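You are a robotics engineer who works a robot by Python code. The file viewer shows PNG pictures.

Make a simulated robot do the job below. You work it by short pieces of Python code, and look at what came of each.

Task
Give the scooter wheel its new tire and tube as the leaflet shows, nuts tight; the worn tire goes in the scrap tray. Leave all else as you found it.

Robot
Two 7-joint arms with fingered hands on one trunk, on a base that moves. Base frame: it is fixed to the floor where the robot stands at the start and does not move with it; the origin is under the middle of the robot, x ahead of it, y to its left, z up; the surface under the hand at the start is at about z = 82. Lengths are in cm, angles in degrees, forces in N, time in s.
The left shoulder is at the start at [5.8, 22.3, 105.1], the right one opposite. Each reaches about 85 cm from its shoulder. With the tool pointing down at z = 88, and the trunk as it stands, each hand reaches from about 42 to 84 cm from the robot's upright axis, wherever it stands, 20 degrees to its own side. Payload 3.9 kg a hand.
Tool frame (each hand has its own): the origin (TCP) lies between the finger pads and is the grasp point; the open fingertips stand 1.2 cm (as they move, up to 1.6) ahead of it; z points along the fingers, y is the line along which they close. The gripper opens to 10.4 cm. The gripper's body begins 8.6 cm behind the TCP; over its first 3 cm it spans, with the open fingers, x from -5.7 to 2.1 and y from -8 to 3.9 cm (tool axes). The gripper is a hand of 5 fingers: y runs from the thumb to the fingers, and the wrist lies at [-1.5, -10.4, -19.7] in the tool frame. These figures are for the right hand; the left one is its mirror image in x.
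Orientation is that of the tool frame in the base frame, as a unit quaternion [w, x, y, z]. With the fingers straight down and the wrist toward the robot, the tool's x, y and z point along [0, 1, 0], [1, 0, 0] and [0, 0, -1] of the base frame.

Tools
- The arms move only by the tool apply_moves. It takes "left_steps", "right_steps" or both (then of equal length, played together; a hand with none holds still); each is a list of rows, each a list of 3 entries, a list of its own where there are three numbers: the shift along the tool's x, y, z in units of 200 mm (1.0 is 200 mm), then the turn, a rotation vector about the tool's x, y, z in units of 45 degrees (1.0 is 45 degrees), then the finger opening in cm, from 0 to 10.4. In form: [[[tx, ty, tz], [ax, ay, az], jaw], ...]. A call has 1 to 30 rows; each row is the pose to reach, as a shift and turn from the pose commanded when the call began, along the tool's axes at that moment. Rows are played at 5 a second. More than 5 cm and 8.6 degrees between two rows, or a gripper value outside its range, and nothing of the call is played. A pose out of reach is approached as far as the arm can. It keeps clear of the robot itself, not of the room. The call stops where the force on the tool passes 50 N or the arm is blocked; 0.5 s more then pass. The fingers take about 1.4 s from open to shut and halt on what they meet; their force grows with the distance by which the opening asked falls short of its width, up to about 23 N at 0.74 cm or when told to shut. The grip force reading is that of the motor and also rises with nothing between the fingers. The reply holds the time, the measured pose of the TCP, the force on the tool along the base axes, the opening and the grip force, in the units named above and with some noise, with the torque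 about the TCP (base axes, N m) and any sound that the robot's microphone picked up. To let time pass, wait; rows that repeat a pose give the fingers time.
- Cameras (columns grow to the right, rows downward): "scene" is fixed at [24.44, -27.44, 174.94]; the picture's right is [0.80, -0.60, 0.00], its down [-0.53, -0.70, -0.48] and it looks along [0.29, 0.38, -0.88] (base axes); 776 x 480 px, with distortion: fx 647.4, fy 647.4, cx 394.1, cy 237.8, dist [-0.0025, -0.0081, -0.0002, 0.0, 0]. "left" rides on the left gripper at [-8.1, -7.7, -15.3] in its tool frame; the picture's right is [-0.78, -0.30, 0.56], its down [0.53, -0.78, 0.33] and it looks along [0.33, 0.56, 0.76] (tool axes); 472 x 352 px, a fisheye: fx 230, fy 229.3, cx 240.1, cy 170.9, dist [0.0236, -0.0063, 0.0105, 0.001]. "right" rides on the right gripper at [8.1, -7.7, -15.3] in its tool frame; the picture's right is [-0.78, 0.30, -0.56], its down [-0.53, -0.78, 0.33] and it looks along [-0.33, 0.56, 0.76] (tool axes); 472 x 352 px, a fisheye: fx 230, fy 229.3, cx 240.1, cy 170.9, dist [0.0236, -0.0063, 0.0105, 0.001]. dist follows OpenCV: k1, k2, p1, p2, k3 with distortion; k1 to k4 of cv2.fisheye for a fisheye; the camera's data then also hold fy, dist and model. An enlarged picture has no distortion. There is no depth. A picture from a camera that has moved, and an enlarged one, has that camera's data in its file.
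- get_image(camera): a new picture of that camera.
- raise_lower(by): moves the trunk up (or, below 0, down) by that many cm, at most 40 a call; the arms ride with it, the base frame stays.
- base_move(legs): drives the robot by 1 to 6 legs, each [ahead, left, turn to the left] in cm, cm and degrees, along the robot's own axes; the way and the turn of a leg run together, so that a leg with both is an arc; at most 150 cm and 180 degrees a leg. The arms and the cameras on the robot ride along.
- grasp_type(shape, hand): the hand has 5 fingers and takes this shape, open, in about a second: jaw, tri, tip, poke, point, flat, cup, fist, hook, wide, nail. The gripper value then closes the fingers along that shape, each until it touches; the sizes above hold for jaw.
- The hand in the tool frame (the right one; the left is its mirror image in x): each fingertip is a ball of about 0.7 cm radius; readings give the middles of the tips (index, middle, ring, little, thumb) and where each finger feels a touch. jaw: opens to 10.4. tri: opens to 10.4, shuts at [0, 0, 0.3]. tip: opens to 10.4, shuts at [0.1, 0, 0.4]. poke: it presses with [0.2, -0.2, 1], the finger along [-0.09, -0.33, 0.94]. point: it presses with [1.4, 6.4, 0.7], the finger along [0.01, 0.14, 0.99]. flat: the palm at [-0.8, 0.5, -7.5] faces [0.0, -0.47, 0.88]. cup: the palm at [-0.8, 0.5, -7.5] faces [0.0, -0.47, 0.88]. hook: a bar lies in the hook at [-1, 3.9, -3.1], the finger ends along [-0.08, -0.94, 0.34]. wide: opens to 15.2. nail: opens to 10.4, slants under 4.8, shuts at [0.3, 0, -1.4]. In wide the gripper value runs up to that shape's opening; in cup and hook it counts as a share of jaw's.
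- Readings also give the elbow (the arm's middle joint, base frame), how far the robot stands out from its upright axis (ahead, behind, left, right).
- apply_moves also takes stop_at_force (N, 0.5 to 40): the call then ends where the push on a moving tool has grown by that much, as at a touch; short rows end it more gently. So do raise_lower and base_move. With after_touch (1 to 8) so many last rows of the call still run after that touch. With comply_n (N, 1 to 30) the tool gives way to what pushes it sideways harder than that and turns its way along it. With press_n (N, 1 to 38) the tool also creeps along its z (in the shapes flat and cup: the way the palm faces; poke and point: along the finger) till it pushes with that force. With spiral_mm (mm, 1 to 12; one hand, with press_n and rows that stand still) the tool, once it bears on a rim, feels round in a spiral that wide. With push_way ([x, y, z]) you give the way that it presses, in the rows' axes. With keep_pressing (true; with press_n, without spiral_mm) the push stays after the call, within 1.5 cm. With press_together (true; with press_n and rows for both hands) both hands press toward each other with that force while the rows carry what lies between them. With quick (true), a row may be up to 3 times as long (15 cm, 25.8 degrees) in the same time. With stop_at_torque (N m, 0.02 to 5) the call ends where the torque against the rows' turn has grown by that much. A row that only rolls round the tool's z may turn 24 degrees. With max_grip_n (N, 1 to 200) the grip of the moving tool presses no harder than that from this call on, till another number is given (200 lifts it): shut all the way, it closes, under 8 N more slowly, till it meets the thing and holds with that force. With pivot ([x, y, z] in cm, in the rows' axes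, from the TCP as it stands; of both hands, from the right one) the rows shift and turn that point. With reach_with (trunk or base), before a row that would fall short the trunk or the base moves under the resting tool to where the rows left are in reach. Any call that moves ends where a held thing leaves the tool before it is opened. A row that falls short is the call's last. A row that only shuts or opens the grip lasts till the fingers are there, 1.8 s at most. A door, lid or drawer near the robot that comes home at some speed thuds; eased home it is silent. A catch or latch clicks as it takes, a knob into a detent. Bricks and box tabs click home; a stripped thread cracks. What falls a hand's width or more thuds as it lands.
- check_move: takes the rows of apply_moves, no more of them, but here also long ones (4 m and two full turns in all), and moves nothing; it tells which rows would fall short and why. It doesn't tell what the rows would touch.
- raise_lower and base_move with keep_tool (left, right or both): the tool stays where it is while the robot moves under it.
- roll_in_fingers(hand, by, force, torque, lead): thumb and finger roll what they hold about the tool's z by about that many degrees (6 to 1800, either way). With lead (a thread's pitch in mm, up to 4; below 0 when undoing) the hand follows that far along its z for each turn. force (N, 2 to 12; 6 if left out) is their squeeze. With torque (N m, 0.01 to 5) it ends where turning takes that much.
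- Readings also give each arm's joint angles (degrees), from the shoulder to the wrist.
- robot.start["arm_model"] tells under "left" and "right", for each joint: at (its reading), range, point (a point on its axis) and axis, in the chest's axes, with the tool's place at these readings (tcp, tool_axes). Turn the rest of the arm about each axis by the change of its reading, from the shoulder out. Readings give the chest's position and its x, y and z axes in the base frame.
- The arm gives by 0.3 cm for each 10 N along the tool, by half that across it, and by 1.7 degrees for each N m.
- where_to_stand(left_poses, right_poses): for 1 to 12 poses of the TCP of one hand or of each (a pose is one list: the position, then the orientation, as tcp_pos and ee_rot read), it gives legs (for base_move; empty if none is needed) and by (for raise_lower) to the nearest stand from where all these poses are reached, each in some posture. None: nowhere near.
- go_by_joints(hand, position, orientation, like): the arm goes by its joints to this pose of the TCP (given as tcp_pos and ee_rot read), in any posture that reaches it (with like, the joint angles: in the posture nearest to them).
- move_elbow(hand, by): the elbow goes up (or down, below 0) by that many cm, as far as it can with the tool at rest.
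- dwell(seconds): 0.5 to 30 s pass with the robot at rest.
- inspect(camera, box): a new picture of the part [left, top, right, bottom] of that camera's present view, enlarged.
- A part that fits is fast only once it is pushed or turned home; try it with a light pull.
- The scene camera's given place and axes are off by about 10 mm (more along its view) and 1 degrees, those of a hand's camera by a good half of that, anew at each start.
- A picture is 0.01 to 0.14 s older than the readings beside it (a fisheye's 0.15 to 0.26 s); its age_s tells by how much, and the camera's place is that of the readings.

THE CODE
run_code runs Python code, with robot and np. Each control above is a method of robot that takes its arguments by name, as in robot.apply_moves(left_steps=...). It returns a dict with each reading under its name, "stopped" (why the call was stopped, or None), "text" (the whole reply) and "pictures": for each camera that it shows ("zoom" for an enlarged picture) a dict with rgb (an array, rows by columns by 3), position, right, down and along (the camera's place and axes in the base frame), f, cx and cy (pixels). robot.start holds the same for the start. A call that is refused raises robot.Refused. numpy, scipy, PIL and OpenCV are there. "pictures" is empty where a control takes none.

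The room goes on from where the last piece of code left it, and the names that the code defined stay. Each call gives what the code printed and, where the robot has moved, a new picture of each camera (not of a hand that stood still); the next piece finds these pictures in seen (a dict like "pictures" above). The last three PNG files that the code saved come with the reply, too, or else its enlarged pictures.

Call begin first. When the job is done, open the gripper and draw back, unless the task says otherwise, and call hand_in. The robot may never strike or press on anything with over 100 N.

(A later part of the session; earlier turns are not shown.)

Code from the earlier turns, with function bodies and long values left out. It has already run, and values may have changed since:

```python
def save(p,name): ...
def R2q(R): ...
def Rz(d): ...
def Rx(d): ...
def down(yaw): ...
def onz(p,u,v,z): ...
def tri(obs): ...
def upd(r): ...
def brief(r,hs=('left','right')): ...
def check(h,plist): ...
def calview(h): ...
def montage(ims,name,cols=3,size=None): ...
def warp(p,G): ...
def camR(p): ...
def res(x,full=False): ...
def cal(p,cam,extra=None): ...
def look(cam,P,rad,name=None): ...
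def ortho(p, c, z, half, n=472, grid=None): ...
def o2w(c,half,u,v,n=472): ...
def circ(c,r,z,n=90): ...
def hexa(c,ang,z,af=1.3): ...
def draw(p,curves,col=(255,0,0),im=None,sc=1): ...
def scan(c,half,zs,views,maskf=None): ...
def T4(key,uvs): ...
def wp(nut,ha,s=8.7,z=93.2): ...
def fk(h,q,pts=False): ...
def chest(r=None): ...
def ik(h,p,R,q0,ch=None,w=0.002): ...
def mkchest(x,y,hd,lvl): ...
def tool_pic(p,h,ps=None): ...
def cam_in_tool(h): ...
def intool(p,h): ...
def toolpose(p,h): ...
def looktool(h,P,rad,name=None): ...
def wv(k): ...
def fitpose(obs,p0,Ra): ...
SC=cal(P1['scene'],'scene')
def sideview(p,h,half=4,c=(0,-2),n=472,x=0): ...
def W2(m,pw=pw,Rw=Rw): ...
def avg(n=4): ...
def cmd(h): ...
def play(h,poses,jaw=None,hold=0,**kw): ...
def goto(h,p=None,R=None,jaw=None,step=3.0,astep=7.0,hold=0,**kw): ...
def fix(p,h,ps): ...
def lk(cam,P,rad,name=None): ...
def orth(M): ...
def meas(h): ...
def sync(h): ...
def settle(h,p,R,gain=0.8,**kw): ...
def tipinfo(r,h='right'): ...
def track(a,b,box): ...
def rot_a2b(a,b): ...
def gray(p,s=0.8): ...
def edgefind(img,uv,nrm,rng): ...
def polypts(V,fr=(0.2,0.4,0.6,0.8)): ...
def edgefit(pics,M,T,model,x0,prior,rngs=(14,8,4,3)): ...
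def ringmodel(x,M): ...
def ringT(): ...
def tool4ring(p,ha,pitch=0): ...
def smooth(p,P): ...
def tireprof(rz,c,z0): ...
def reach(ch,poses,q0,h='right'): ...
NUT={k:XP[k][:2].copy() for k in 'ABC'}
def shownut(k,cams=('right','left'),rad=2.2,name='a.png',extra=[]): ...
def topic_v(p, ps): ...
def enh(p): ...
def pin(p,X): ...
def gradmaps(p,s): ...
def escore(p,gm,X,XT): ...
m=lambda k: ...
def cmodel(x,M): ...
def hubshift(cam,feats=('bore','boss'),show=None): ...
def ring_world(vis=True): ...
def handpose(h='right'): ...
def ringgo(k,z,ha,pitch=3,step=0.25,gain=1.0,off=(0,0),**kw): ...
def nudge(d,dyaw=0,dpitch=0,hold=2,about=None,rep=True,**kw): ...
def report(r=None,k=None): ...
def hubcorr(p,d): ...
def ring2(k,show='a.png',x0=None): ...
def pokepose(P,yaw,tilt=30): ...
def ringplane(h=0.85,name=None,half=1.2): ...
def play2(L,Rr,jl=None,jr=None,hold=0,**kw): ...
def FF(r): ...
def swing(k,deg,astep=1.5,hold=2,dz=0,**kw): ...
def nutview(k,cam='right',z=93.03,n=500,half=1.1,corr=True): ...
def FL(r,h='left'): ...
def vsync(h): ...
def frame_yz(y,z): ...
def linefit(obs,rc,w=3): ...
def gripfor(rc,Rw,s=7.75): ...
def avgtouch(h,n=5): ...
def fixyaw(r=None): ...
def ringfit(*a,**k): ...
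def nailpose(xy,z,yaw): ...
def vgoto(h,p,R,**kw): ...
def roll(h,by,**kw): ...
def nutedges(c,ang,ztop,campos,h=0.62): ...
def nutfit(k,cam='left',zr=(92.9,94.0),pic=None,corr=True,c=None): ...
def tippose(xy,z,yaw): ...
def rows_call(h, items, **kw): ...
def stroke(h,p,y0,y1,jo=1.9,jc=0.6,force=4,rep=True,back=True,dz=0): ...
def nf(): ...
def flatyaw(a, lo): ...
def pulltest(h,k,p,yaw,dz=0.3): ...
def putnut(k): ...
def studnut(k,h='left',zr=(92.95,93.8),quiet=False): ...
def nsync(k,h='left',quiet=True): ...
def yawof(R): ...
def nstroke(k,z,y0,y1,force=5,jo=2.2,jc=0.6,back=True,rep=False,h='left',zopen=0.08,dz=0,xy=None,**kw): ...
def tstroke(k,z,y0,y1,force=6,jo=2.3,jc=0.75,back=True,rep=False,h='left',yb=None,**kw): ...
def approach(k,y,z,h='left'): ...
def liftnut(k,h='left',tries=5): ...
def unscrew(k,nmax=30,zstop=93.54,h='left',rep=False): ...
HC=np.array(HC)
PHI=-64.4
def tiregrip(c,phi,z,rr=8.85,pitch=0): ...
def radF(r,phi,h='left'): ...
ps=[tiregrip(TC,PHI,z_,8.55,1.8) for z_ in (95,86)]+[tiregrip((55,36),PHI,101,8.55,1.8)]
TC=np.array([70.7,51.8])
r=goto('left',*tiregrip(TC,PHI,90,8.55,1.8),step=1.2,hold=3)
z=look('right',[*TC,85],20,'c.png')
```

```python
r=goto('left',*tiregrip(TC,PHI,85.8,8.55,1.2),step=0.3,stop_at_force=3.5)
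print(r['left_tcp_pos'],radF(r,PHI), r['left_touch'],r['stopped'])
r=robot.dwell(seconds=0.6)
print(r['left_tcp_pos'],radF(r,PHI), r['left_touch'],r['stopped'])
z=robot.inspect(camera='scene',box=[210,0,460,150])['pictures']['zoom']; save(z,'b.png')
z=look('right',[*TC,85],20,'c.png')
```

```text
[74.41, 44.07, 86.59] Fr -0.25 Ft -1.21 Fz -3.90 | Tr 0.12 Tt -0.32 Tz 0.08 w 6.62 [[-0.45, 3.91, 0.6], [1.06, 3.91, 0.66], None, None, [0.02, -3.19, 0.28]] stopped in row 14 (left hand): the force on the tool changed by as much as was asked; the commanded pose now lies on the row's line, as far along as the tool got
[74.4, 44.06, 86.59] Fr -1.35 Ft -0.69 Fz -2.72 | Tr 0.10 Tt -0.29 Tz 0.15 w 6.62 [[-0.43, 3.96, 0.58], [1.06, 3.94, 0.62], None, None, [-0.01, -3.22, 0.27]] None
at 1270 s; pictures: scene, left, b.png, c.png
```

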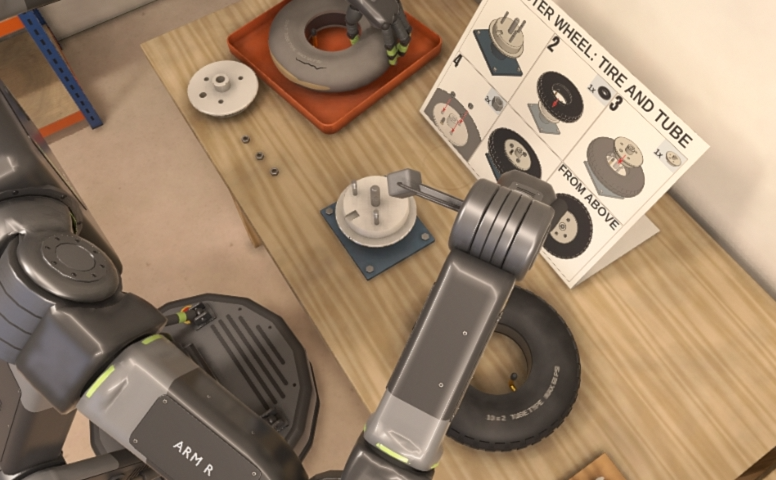

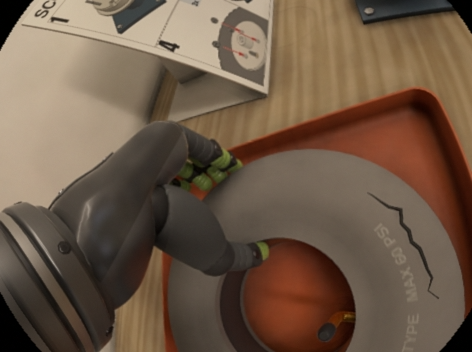

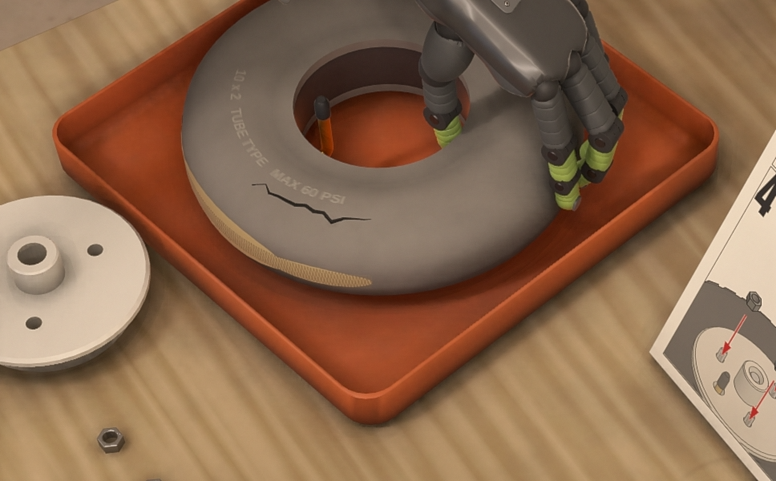

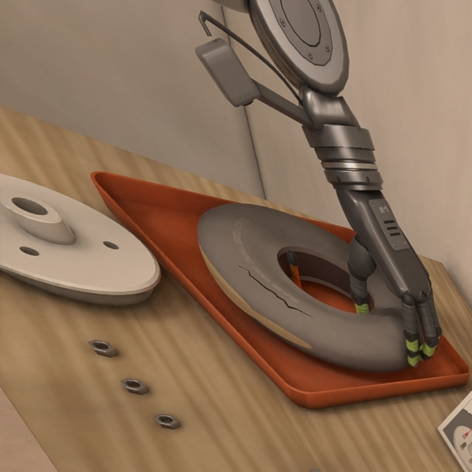

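```python
p,R=cmd('left')
r=goto('left',p+[0,0,-0.25],down(PHI)@Rx(0.6),step=0.1,hold=3)
print(r['left_tcp_pos'],radF(r,PHI), r['left_touch'],r['stopped'])
r=goto('left',None,None,jaw=9.0,hold=3)
print(r['left_tcp_pos'],radF(r,PHI), r.get('left_touch'),r['stopped'])
p,R=cmd('left')
r=goto('left',p+[0,0,8],R,step=1.0,hold=1)
r=goto('left',np.array([62,36,104.]),down(PHI),hold=1)
brief(r)
z=robot.inspect(camera='scene',box=[210,0,460,150])['pictures']['zoom']; save(z,'b.png')
```

```text
[74.34, 44.11, 86.57] Fr -0.41 Ft -0.59 Fz -0.37 | Tr 0.10 Tt -0.18 Tz 0.14 w 6.62 [[-0.47, 3.95, 0.67], [1.07, 3.84, 0.62], None, None, [0.04, -3.14, 0.31]] None
[74.35, 44.1, 86.61] Fr 0.02 Ft 0.08 Fz -0.66 | Tr 0.01 Tt 0.02 Tz 0.00 w 9.30 None None
left pos [ 62.09  36.07 104.08] z [-0.002 -0.011 -1.   ] yaw -64.3 F [0.8, 0.0, -0.2] T [0.01, -0.02, 0.03] w 9.3 gf 0.0 J [82.8, 34.1, -75.2, 94.0, 88.1, -63.3, -6.2]
right pos [ 56.11  -6.33 107.84] z [-0.004 -0.002 -1.   ] yaw 24.7 F [-0.5, 0.1, -0.1] T [-0.02, 0.0, -0.01] w 3.01 gf 0.1 J [39.9, 70.7, -15.9, 107.5, 82.1, -80.9, -0.2]
t 1277.8 stopped None []
at 1278 s; pictures: scene, left, b.png
```

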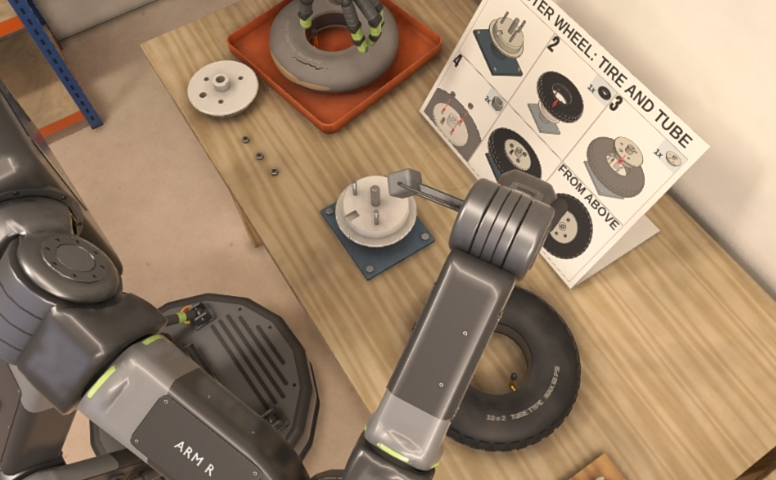

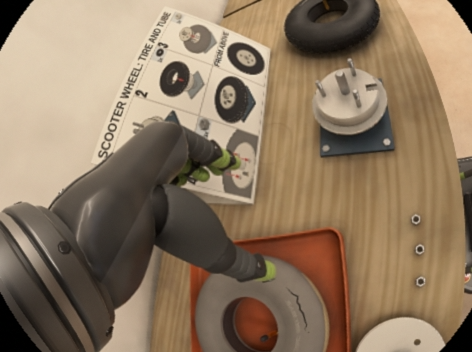

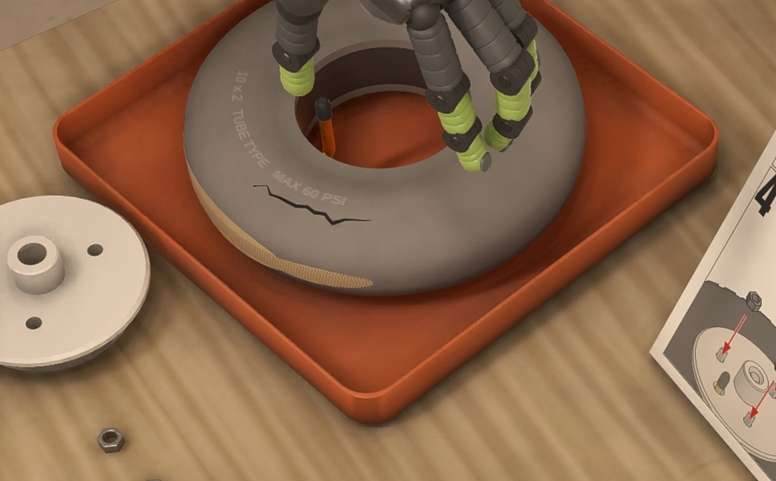

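```python
r=robot.base_move(legs=[[-4,-33,0]]); upd(r); sync('left'); sync('right')
print(r['robot x, y, heading']); brief(r)
NC=np.array([52.7,-13.5])
print(check('left',[tiregrip(NC,-20,100,8.55),tiregrip(NC,23,100,8.55),tiregrip(NC,23,86,8.55),tiregrip(NC,23,101,8.55),tiregrip((53,0),-20,101,8.55),tiregrip(HC,PHI,101,8.55),tiregrip(HC,PHI,91,8.55)])['text'])
NS=look('scene',[52.7,-13.5,86.5],7.5,'a.png')
NL=look('left',[52.7,-13.5,86.5],7.5,'b.png')
NR=look('right',[52.7,-13.5,86.5],7.5,'c.png')
```

```text
[8.35, -0.96, -0.3]
left pos [ 57.98   3.39 103.94] z [-0.001 -0.015 -1.   ] yaw -64.1 F [0.4, -0.4, -0.3] T [-0.04, 0.01, -0.01] w 9.3 gf 0.2 J [82.7, 34.4, -75.1, 94.1, 88.2, -63.2, -6.4]
right pos [ 52.08 -38.95 108.19] z [-0.005 -0.004 -1.   ] yaw 24.7 F [0.4, 0.3, 1.0] T [-0.02, 0.02, -0.04] w 3.01 gf 0.0 J [40.1, 70.5, -16.0, 107.7, 81.9, -81.0, 0.0]
t 1280.3 stopped None []
every row is in reach
left fingertips at the last pose, as now bent (base frame): [[58.9, 3.1, 90.4], [60.5, 3.5, 90.6], [62.0, 4.1, 91.0], [63.3, 4.9, 92.6], [55.0, 12.5, 90.7]]
every row is in reach
left fingertips at the last pose, as now bent (base frame): [[58.9, 3.1, 90.4], [60.5, 3.5, 90.6], [62.0, 4.1, 91.0], [63.3, 4.9, 92.6], [55.0, 12.5, 90.7]]
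at 1280 s; pictures: scene, right, left, a.png, b.png, c.png
```

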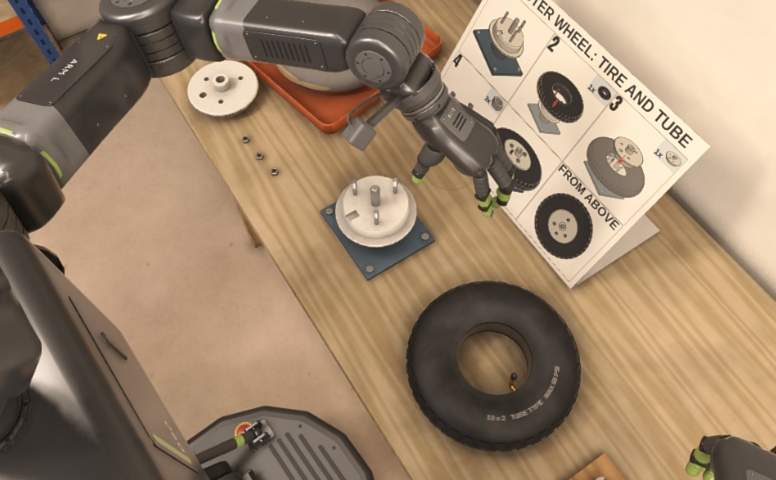

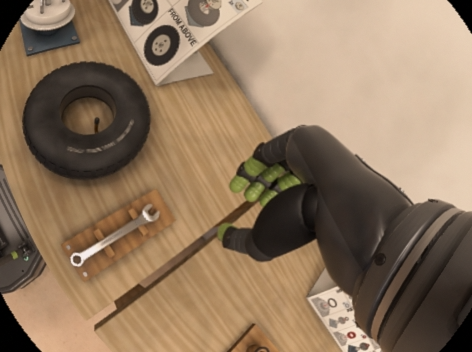

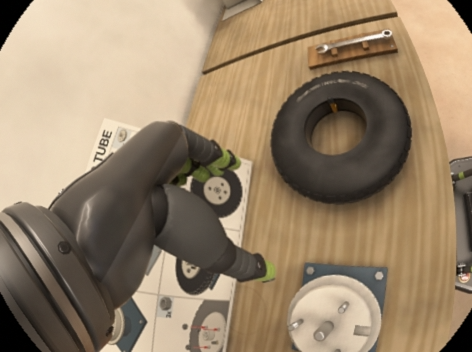

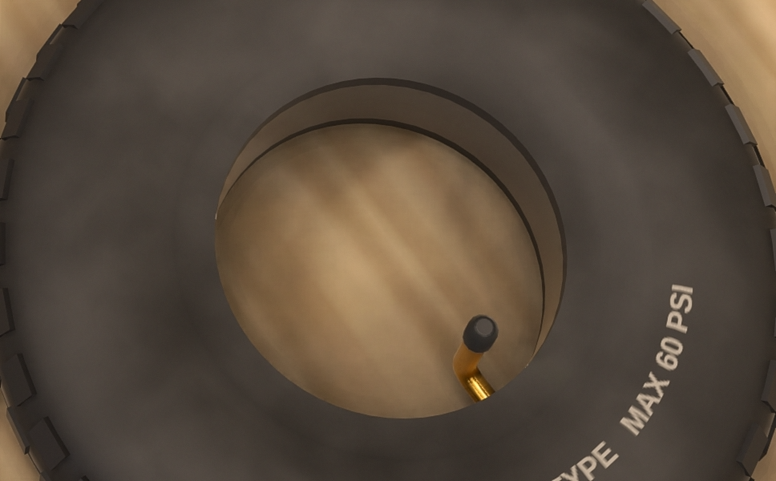

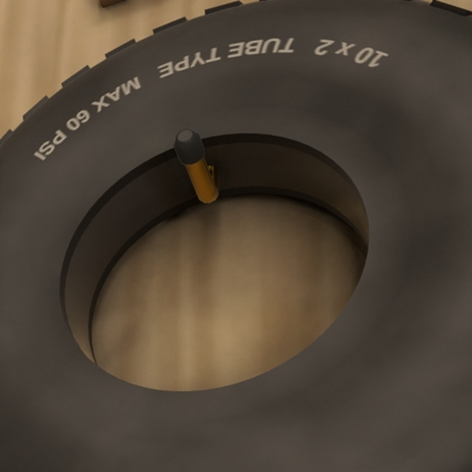

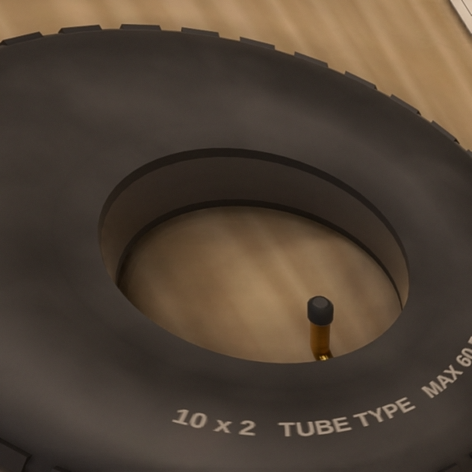

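```python
from scipy.optimize import least_squares
obs=[(NS,[(217,215),(375,78),(566,250),(400,418),(470,404),(255,355)]),(NL,[(59,292),(250,133),(369,228),(180,391),(100,370)]),(NR,[(98,230),(215,148),(409,278),(300,363),(370,350)])]
def res(x):
    out=[]
    for p,pts in obs:
        for uv in pts:
            P=onz(p,*uv,x[3]); out.append(np.hypot(P[0]-x[0],P[1]-x[1])-x[2])
    return np.array(out)
s=least_squares(res,[52.7,-13.5,5.2,87]); print(s.x, np.round(s.fun,2))
try:
    V=tri([(NS,483,327),(NL,184,136),(NR,320,302)]); print(V)
except Exception as e:
    print('err',e); V=tri([(NS,(483,327)),(NL,(184,136)),(NR,(320,302))]); print(V)
```

```text
[ 52.661 -13.406   5.359  86.773] [-0.26 -0.26  0.13  0.19  0.21  0.15  0.13 -0.11 -0.16  0.02  0.17  0.13  0.17 -0.28 -0.22 -0.01]
(array([ 52.442, -17.309,  89.051]), [0.27, 0.16, 0.24])
at 1280 s; pictures: none, as the robot has not moved
```

```python
for (p,pts),vv in zip(obs,[(483,327),(184,136),(320,302)]):
    for zt in (86.7,86.95):
        P=np.array([onz(p,*uv,zt)[:2] for uv in pts])
        s=least_squares(lambda x:np.hypot(*(P-x[:2]).T)-x[2],[52.7,-13.5,5.2])
        v=onz(p,*vv,89.05)[:2]-s.x[:2]
        print(zt,s.x,np.round(s.fun,2),'valve r %.2f ang %.1f'%(np.hypot(*v),np.degrees(np.arctan2(v[1],v[0]))))
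NC=np.array([52.7,-13.4]); PH0=26.5
r=goto('left',*tiregrip(NC,-20,100,8.7),jaw=9.0)
r=goto('left',*tiregrip(NC,PH0,93,8.7),jaw=9.0,hold=2)
brief(r); print(r['left_fingertips'])
NL2=look('left',[52.7,-13.5,86.5],7.5,'b.png')
```

```text
86.7 [ 52.626 -13.66    5.336] [-0.08  0.02  0.02 -0.03 -0.04  0.11] valve r 3.92 ang -93.5
86.95 [ 52.546 -13.699   5.321] [-0.08  0.02  0.02 -0.03 -0.04  0.11] valve r 3.88 ang -92.4
86.7 [ 52.831 -13.415   5.357] [-0.02 -0.    0.01 -0.03  0.04] valve r 3.82 ang -93.6
86.95 [ 52.79  -13.257   5.315] [-0.02 -0.    0.01 -0.03  0.04] valve r 3.98 ang -92.9
86.7 [ 52.587 -13.203   5.358] [-0.02  0.04 -0.1  -0.09  0.18] valve r 3.88 ang -93.4
86.95 [ 52.511 -13.349   5.322] [-0.02  0.04 -0.1  -0.09  0.17] valve r 3.73 ang -92.4
left pos [60.52 -9.72 93.05] z [ 0.     0.004 -1.   ] yaw 26.7 F [-0.2, -0.4, 0.0] T [-0.02, 0.03, 0.01] w 9.32 gf 0.1 J [77.7, -5.5, -89.2, 69.9, 40.7, -95.6, 101.3]
right pos [ 52.12 -39.14 108.02] z [-0.004 -0.002 -1.   ] yaw 24.7 F [0.2, -0.6, -1.0] T [0.0, 0.0, -0.02] w 3.01 gf 0.0 J [40.1, 70.5, -16.1, 107.8, 81.8, -81.0, 0.2]
t 1284.2 stopped None []
[[-0.53, 4.77, 0.6], [1.11, 5.14, 0.41], [2.75, 5.29, 0.03], [4.22, 5.1, -1.6], [0.03, -5.28, 0.34]]
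at 1284 s; pictures: scene, left, b.png
```

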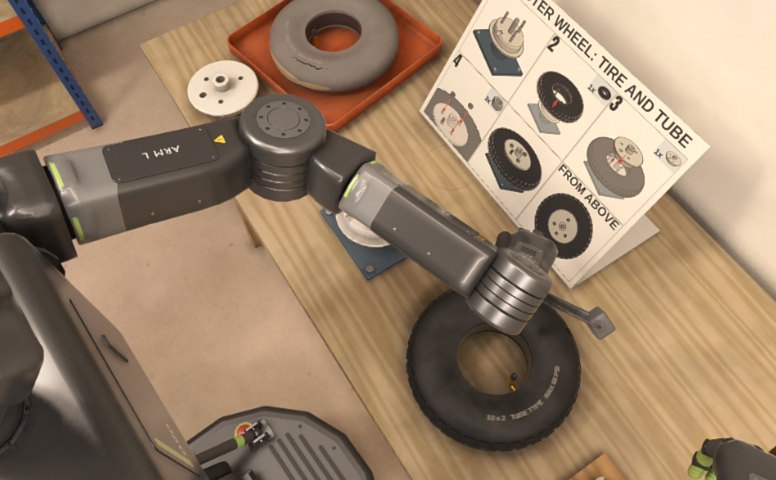

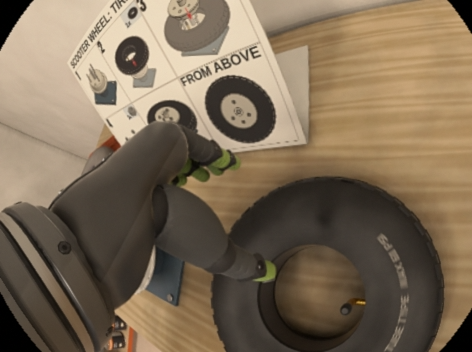

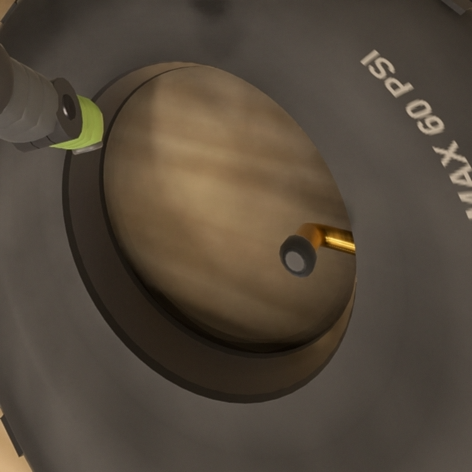

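```python
pts=[(63,205),(185,62),(356,255),(248,402),(300,135)]
P=np.array([onz(NL2,*uv,86.8)[:2] for uv in pts])
s=least_squares(lambda x:np.hypot(*(P-x[:2]).T)-x[2],[52.7,-13.5,5.2])
v=onz(NL2,294,260,89.05)[:2]-s.x[:2]
print(s.x,np.round(s.fun,2),'valve r %.2f ang %.1f'%(np.hypot(*v),np.degrees(np.arctan2(v[1],v[0]))))
PH0=26.7
r=goto('left',*tiregrip(NC,PH0,89,9.15,3),hold=1)
r=goto('left',*tiregrip(NC,PH0,85.95,9.15,3),step=0.4,stop_at_force=3)
print(r['left_tcp_pos'],radF(r,PH0), r.get('left_touch'),r['stopped'])
z=look('left',[52.7,-13.5,86.5],9,'a.png')
z=look('right',[56,-12,86.5],14,'c.png')
```

```text
[ 52.466 -13.538   5.247] [-0.01  0.05  0.07 -0.01 -0.1 ] valve r 3.89 ang -91.8
[60.76, -9.38, 85.9] Fr 0.00 Ft 0.00 Fz 0.80 | Tr -0.00 Tt -0.01 Tz 0.02 w 9.32 None None
at 1287 s; pictures: scene, left, a.png, c.png
```

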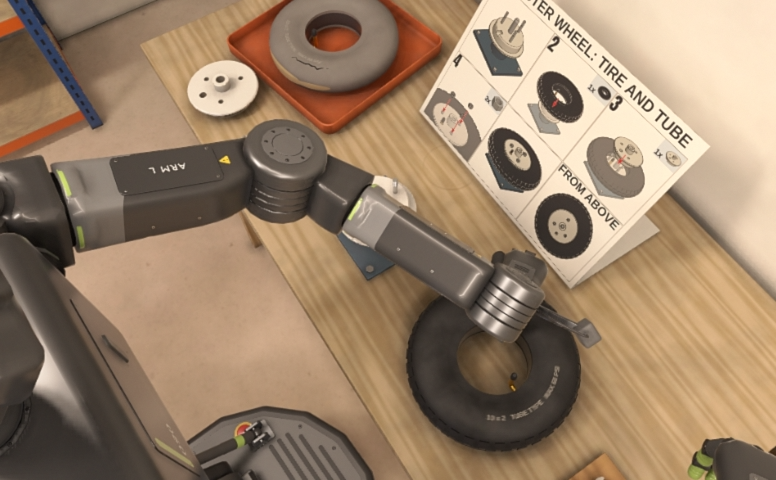

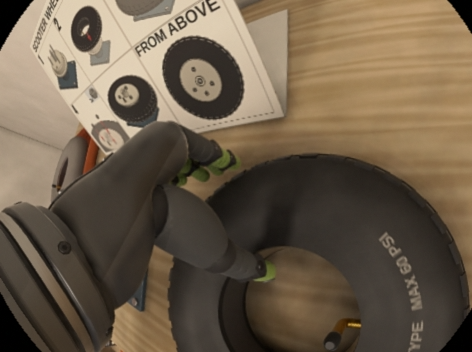

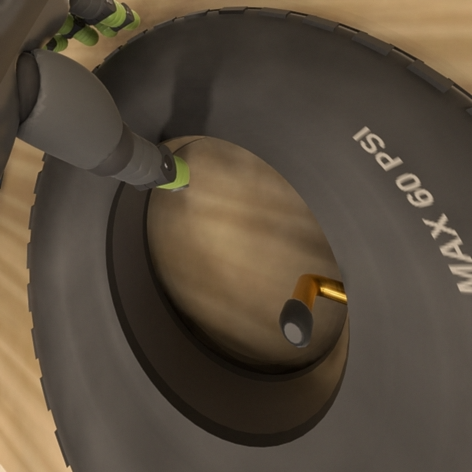

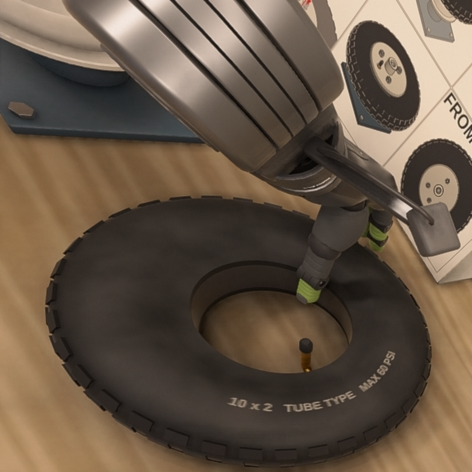

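```python
pg,Rg=tiregrip(NC,PH0,85.95,8.75,3)
r=goto('left',pg,Rg,hold=1)
r=goto('left',pg,Rg,jaw=0,hold=3,max_grip_n=8)
print(r['left_tcp_pos'],radF(r,PH0), r.get('left_touch'),r['stopped'])
r=goto('left',pg,Rg,jaw=0,hold=5,max_grip_n=200)
print(r['left_tcp_pos'],radF(r,PH0), r.get('left_touch'),r['stopped'],r['left_fingertips'])
G0=look('left',[52.7,-13.5,86.5],9,'a.png'); G0pose=meas('left')
r=goto('left',*tiregrip(NC,PH0,88,8.75,4.5),step=0.3,hold=4)
print(r['left_tcp_pos'],radF(r,PH0), r.get('left_touch'),r['stopped'],r['left_fingertips'])
G1=look('left',[52.7,-13.5,88.5],9,'b.png')
z=look('right',[56,-12,86.5],14,'c.png')
```

```text
[60.28, -9.64, 85.85] Fr -0.34 Ft -0.06 Fz -0.08 | Tr -0.01 Tt -0.04 Tz -0.03 w 7.40 [None, [1.12, 3.7, 0.4], None, None, [0.06, -3.39, 0.28]] None
[60.29, -9.63, 85.84] Fr -2.69 Ft 0.12 Fz 0.03 | Tr 0.01 Tt 0.03 Tz -0.16 w 6.74 [[-0.64, 3.85, 0.63], [1.1, 3.76, 0.39], [2.66, 3.48, 0.19], None, [-0.03, -3.29, 0.25]] None [[-0.59, 4.32, 0.57], [1.06, 4.32, 0.39], [2.84, 4.0, 0.03], [4.24, 4.3, -1.37], [0.0, -3.7, 0.32]]
[60.37, -9.75, 87.92] Fr -0.10 Ft -0.06 Fz -5.42 | Tr 0.00 Tt -0.48 Tz -0.01 w 6.61 [[-0.61, 3.92, 0.58], [0.98, 3.86, 0.46], [2.65, 3.59, 0.18], None, [0.12, -3.2, 0.27]] None [[-0.66, 4.38, 0.59], [1.06, 4.32, 0.39], [2.69, 4.07, 0.03], [4.18, 4.12, -1.23], [-0.01, -3.77, 0.23]]
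at 1293 s; pictures: scene, left, a.png, b.png, c.png
```

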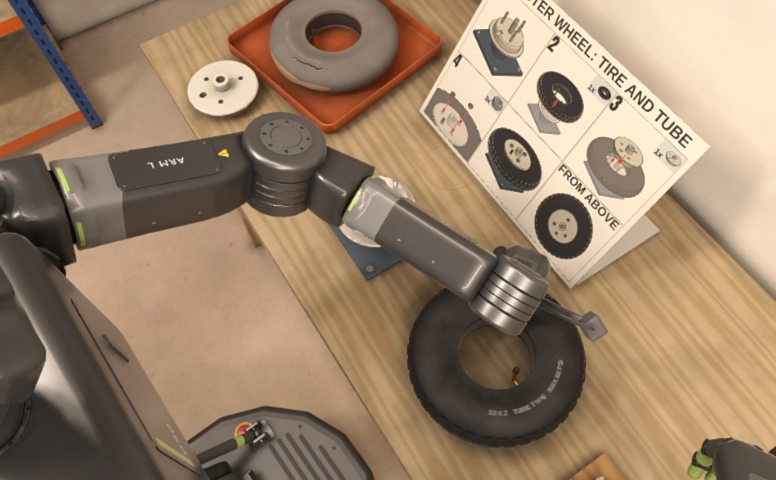

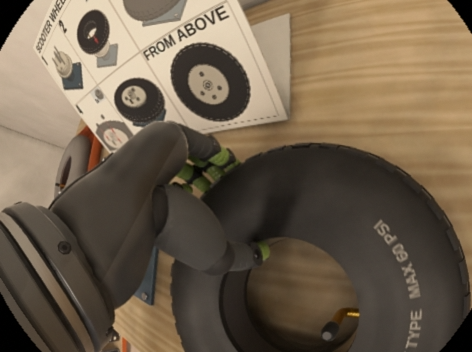

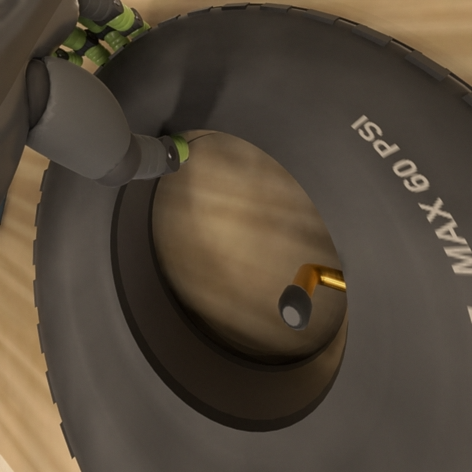

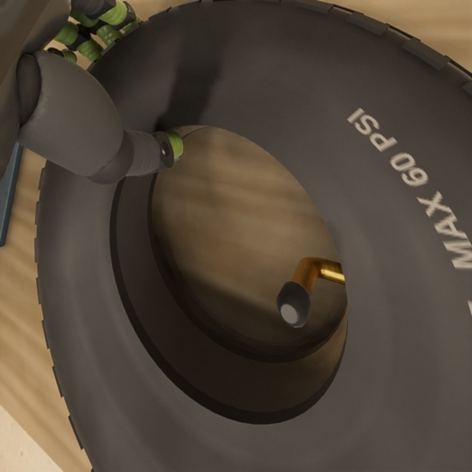

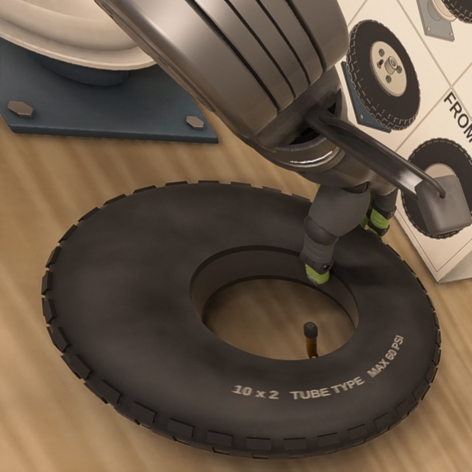

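```python
r=goto('left',*tiregrip(NC,PH0,101.5,8.6,4.5),step=1.0,hold=1)
print(r['left_tcp_pos'],radF(r,PH0), r.get('left_touch'),r['stopped'])
N=26
items=[]
for i in range(1,N+1):
    s_=0.5-0.5*np.cos(np.pi*i/N)
    items.append((*tiregrip(NC+(HC-NC)*s_,PH0+(PHI-PH0)*s_,101.5,8.6,4.5),0))
items+= [items[-1]]*3
r=rows_call('left',items)
print(r['left_tcp_pos'],radF(r,PHI), r.get('left_touch'),r['stopped'])
r=goto('right',np.array([52,-20,104.]),cmd('right')[1],hold=1)
G2=look('left',[*HC,100.5],9,'a.png')
G2s=look('scene',[*HC,98],16,'b.png')
G2r=look('right',[*HC,97],16,'c.png')
```

```text
[60.36, -9.69, 101.5] Fr 0.14 Ft 0.49 Fz -5.30 | Tr 0.01 Tt -0.50 Tz -0.03 w 6.61 [[-0.56, 3.94, 0.57], [1.12, 3.89, 0.41], [2.64, 3.64, 0.22], None, [0.12, -3.18, 0.33]] None
[57.28, 7.75, 101.42] Fr -0.07 Ft -0.50 Fz -5.55 | Tr -0.01 Tt -0.43 Tz -0.01 w 6.63 [[-0.56, 3.83, 0.7], [1.19, 3.94, 0.34], [2.6, 3.56, 0.29], None, [0.1, -3.18, 0.35]] None
at 1305 s; pictures: scene, right, left, a.png, b.png, c.png
```

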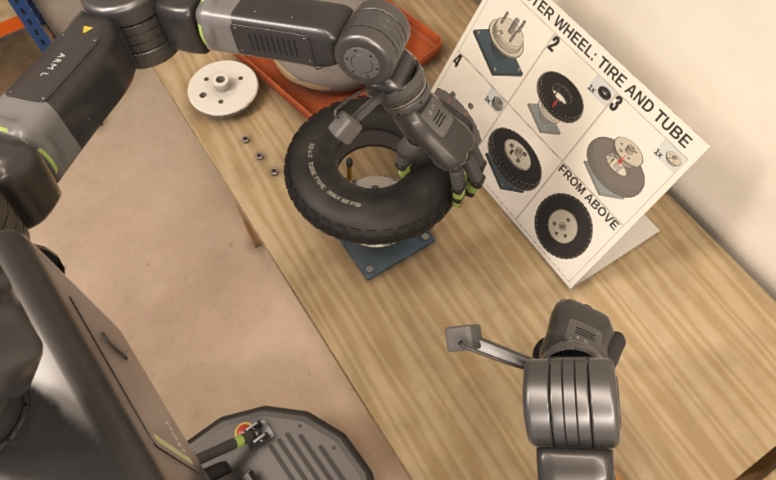

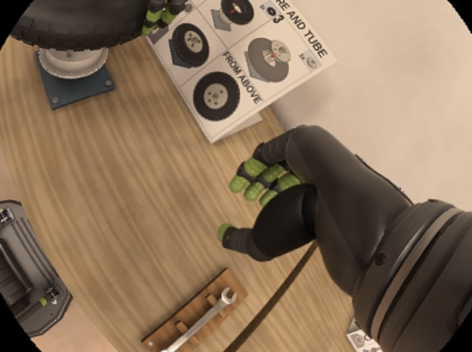

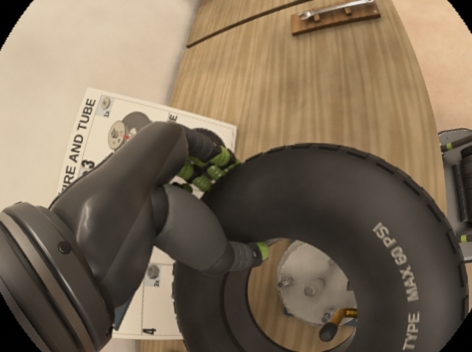

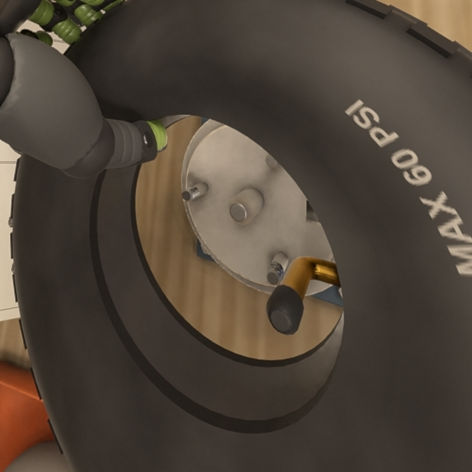

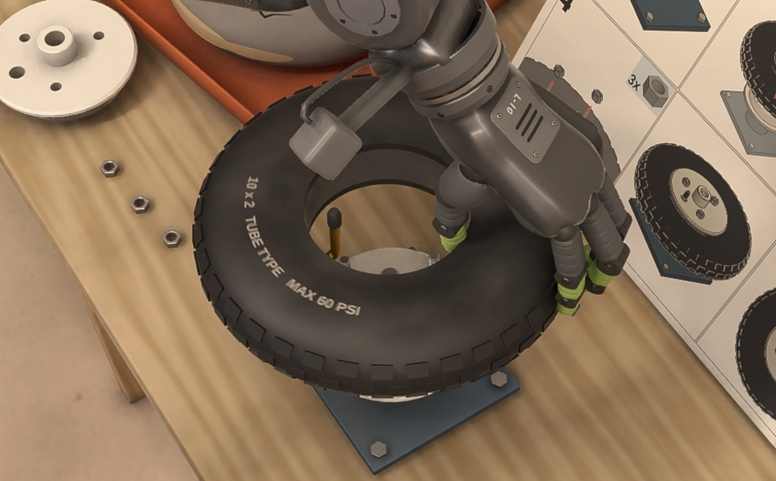

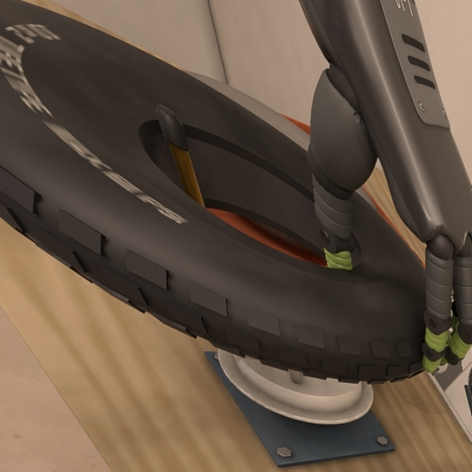

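```python
import cv2
from scipy.ndimage import map_coordinates, gaussian_filter
from scipy.spatial.transform import Rotation as Rot
def gray(p,s=1.0): return gaussian_filter(p['rgb'].astype(float).mean(2),s)
def pj(p,X):
    X=np.atleast_2d(X)-np.array(p['position'])
    d=X@np.array(p['along'])
    return np.stack([p['cx']+p['f']*(X@np.array(p['right']))/d, p['cy']+p['f']*(X@np.array(p['down']))/d],1)
def cfit(p,model,x0,sig,rngs=(12,6,3,2),thr=1.0,ptsfun=None,show=None):
    """model(x)-> (X,T,sign): points, tangents, wanted sign of the gradient along the normal (0 any)"""
    g=gray(p); x=np.array(x0,float); x0=np.array(x0,float); H,W=g.shape
    for rg in rngs:
        X,T,sg=model(x); uv=pj(p,X); t=pj(p,X+0.01*T)-uv; t/=np.linalg.norm(t,axis=1)[:,None]; n=np.stack([-t[:,1],t[:,0]],1)
        ss=np.arange(-rg,rg+.01,0.25)
        S_=uv[:,None]+ss[None,:,None]*n[:,None]
        def samp(o): 
            return sum(map_coordinates(g,[S_[...,1]+o*n[:,1:2]+k*t[:,1:2],S_[...,0]+o*n[:,0:1]+k*t[:,0:1]],order=1,mode='nearest') for k in (-2,0,2))/3
        d=(samp(0.75)-samp(-0.75))/1.5
        d=np.where(sg[:,None]==0,np.abs(d),d*sg[:,None])
        j=d.argmax(1); ok=(d.max(1)>thr)&(j>0)&(j<len(ss)-1)&(uv[:,0]>3)&(uv[:,0]<W-3)&(uv[:,1]>3)&(uv[:,1]<H-3)
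        tg=uv+ss[j][:,None]*n
        def f(xx):
            e=((pj(p,model(xx)[0])-tg)*n).sum(1)[ok]
            ex=ptsfun(xx) if ptsfun else []
            return np.r_[e,ex,(xx-x0)/np.array(sig)]
        s=least_squares(f,x,loss='soft_l1',f_scale=0.7); x=s.x
    e=f(x)[:ok.sum()]
    if show:
        im=p['rgb'].copy(); im=np.ascontiguousarray(np.clip((im/255.)**0.7*255,0,255).astype(np.uint8))
        for q,o in zip(pj(p,model(x)[0]),ok): cv2.circle(im,(int(round(q[0])),int(round(q[1]))),1,(255,0,0) if o else (0,0,255),-1)
        from PIL import Image; Image.fromarray(im).save(show)
    return x,float(np.median(np.abs(e))),int(ok.sum()),len(ok)
def tireR(x): return Rot.from_rotvec(np.radians([x[3],x[4],0])).as_matrix()@Rz(x[5])
TM=dict(r=5.3,ht=1.95,hb=1.95,vr=3.92,vh=4.22)
# angles in the tire's own frame (0 = valve); the left camera sits near +40 deg
A_near=np.arange(-50,95,5.); A_far=np.arange(165,305,5.); A_bot=np.arange(165,310,5.)
def tiremodel(x,tm=None):
    tm=tm or TM; R_=tireR(x); Xs=[];Ts=[];sg=[]
    for A,h,s_ in ((A_near,tm['ht'],0),(A_far,tm['ht'],0),(A_bot,-tm['hb'],0)):
        a=np.radians(A); Xs.append(np.c_[tm['r']*np.cos(a),tm['r']*np.sin(a),np.full(len(a),h)]); Ts.append(np.c_[-np.sin(a),np.cos(a),0*a]); sg+=[s_]*len(a)
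    return np.vstack(Xs)@R_.T+x[:3],np.vstack(Ts)@R_.T,np.array(sg)
def valvept(x,tm=None):
    tm=tm or TM; return x[:3]+tireR(x)@np.array([tm['vr'],0,tm['vh']])
def m0(y): return tiremodel(np.array([y[0],y[1],84.85,0,0,-93.]),dict(r=y[2],ht=y[3],hb=y[4]))
y,e,n,N_=cfit(G0,m0,[52.5,-13.55,5.3,1.95,1.95],[1,1,1,1,1],show='a.png'); print(y,e,n,N_)
print(onz(G0,291,315,89.07)[:2]-y[:2])
```

```text
[ 52.733 -13.577   5.325   2.022   2.069] 0.08279843810810981 83 86
[-0.17  -3.917]
at 1305 s; pictures: a.png
```

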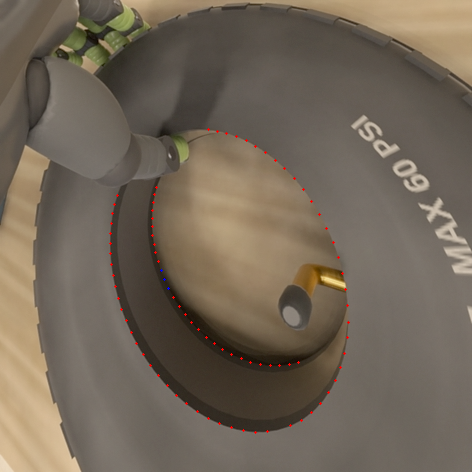

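```python
TM=dict(r=5.325,ht=2.022,hb=2.069,vr=3.92,vh=4.22)
x,e,n,N_=cfit(G2,tiremodel,[53.6,15.6,100.4,0,0,175.6],[2,2,2,10,10,10],rngs=(16,8,3,2),ptsfun=lambda xx:2*(pj(G2,valvept(xx))[0]-[284,319]),show='a.png'); print(x,e,n,N_)
r=goto('left',*tiregrip(HC,PHI,95.5,8.6,4.5),step=0.6,hold=3,stop_at_force=3)
print(r['left_tcp_pos'],radF(r,PHI), r.get('left_touch'),r['stopped'])
G3=look('left',[*HC,93],8,'b.png')
```

```text
[ 53.281  15.302 100.274  -2.27    3.337 177.324] 0.20480930954592 84 86
[57.31, 7.74, 95.44] Fr 0.02 Ft -0.10 Fz -5.56 | Tr -0.03 Tt -0.43 Tz 0.01 w 6.66 [[-0.63, 3.91, 0.53], [1.0, 3.91, 0.38], [2.54, 3.52, 0.37], None, [0.08, -3.21, 0.26]] None
at 1309 s; pictures: scene, left, a.png, b.png
```

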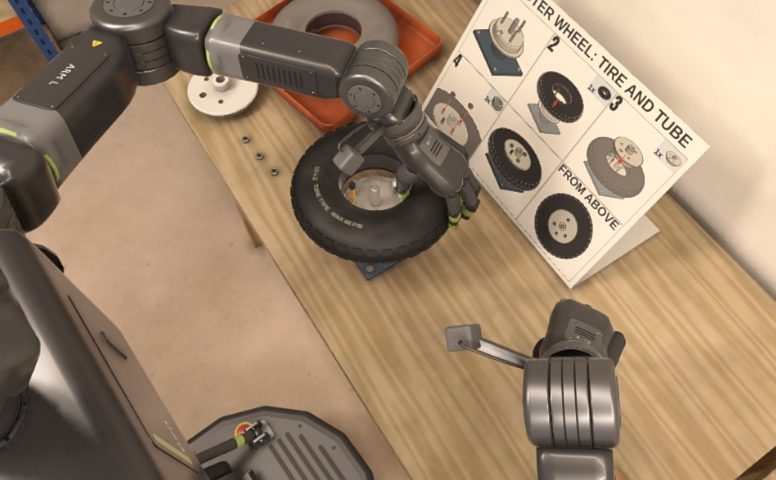

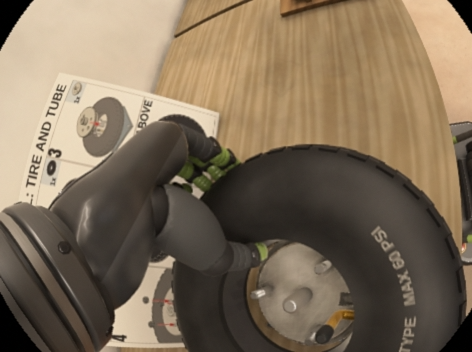

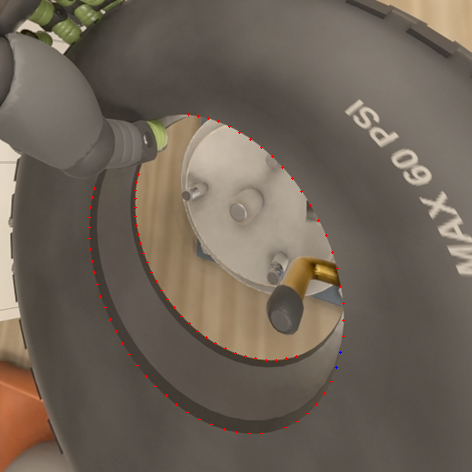

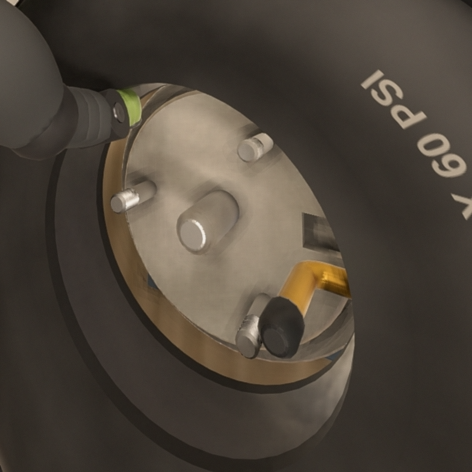

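```python
def hubfit(p,uvs):
    W=np.array([[*NUT['A'][:2],93.31],[*NUT['B'][:2],93.31],[*NUT['C'][:2],93.31],[*HC,94.03]])
    def f(x):
        X=(W-[*HC,0])@Rz(x[3]).T+[*HC,0]+x[:3]
        return np.r_[(pj(p,X)-np.array(uvs)).ravel(),x[2]/0.1,x[3]/0.5]
    s=least_squares(f,[0,0,0,0]); return s.x,np.round(s.fun,1)
hx,rs=hubfit(G3,[(116,203),(246,153),(249,346),(193,236)]); print(hx,rs)
x,e,n,N_=cfit(G3,tiremodel,[53.3,15.3,94.3,-2.3,3.3,177],[2,2,2,10,10,10],rngs=(10,5,3,2),thr=0.5,ptsfun=lambda xx:1*(pj(G3,valvept(xx))[0]-[280,337]),show='a.png'); print(x,e,n,N_)
x2,e,n,N_=cfit(G3,tiremodel,x,[2,2,2,10,10,1],rngs=(3,2),thr=0.5); print(x2,e,n,N_,pj(G3,valvept(x2)))
```

```text
[-0.153 -0.124 -0.039  0.2  ] [ 1.1  1.5  1.1 -1.2 -1.5  0.9 -0.5 -1.1 -0.4  0.4]
[ 53.459  15.259  94.354  -2.51    3.834 177.197] 0.2344192954841678 79 86
[ 53.459  15.254  94.361  -2.51    3.892 177.195] 0.22104727782222433 78 86 [[274.118 336.982]]
at 1309 s; pictures: a.png
```

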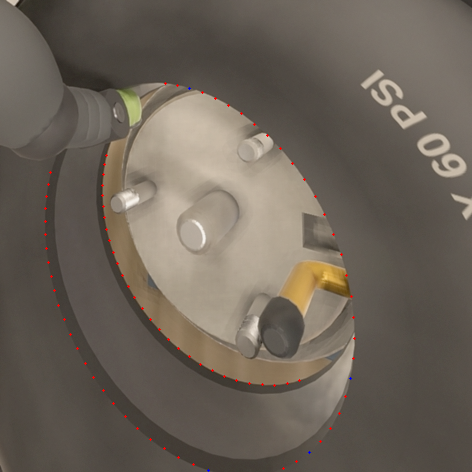

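```python
def tirecorr(x,hx,zc,dyaw=None):
    p,R=cmd('left')
    Rt=Rot.from_rotvec(np.radians([x[3],x[4],0])).as_matrix()
    dR=Rz(175.6+hx[3]-x[5] if dyaw is None else dyaw)@Rt.T
    c=x[:3]; cn=np.array([HC[0]+hx[0],HC[1]+hx[1],zc+hx[2]])
    return cn+dR@(p-c), dR@R
pn,Rn=tirecorr(x,hx,93.0,dyaw=-1.0)
print(pn,cmd('left')[0])
r=goto('left',pn,Rn,step=0.3,astep=1.0,hold=3)
print(r['left_tcp_pos'],radF(r,PHI), r.get('left_touch'),r['stopped'])
G4=look('left',[*HC,92.5],8)
from PIL import Image
def gam(p,g=0.6): return np.clip((p['rgb']/255.)**g*255,0,255).astype(np.uint8)
Image.fromarray(cv2.resize(gam(G4,0.75),None,fx=1.8,fy=1.8,interpolation=cv2.INTER_CUBIC)).save('a.png')
G4s=look('scene',[*HC,92],9,'b.png')
```

```text
[57.119  7.963 94.037] [57.326  7.852 95.5  ]
[57.09, 7.86, 93.97] Fr 0.19 Ft -0.04 Fz -5.68 | Tr -0.03 Tt -0.45 Tz 0.03 w 6.67 [[-0.54, 3.92, 0.47], [1.09, 3.89, 0.39], [2.61, 3.57, 0.24], None, [-0.04, -3.17, 0.27]] None
at 1311 s; pictures: scene, left, a.png, b.png
```

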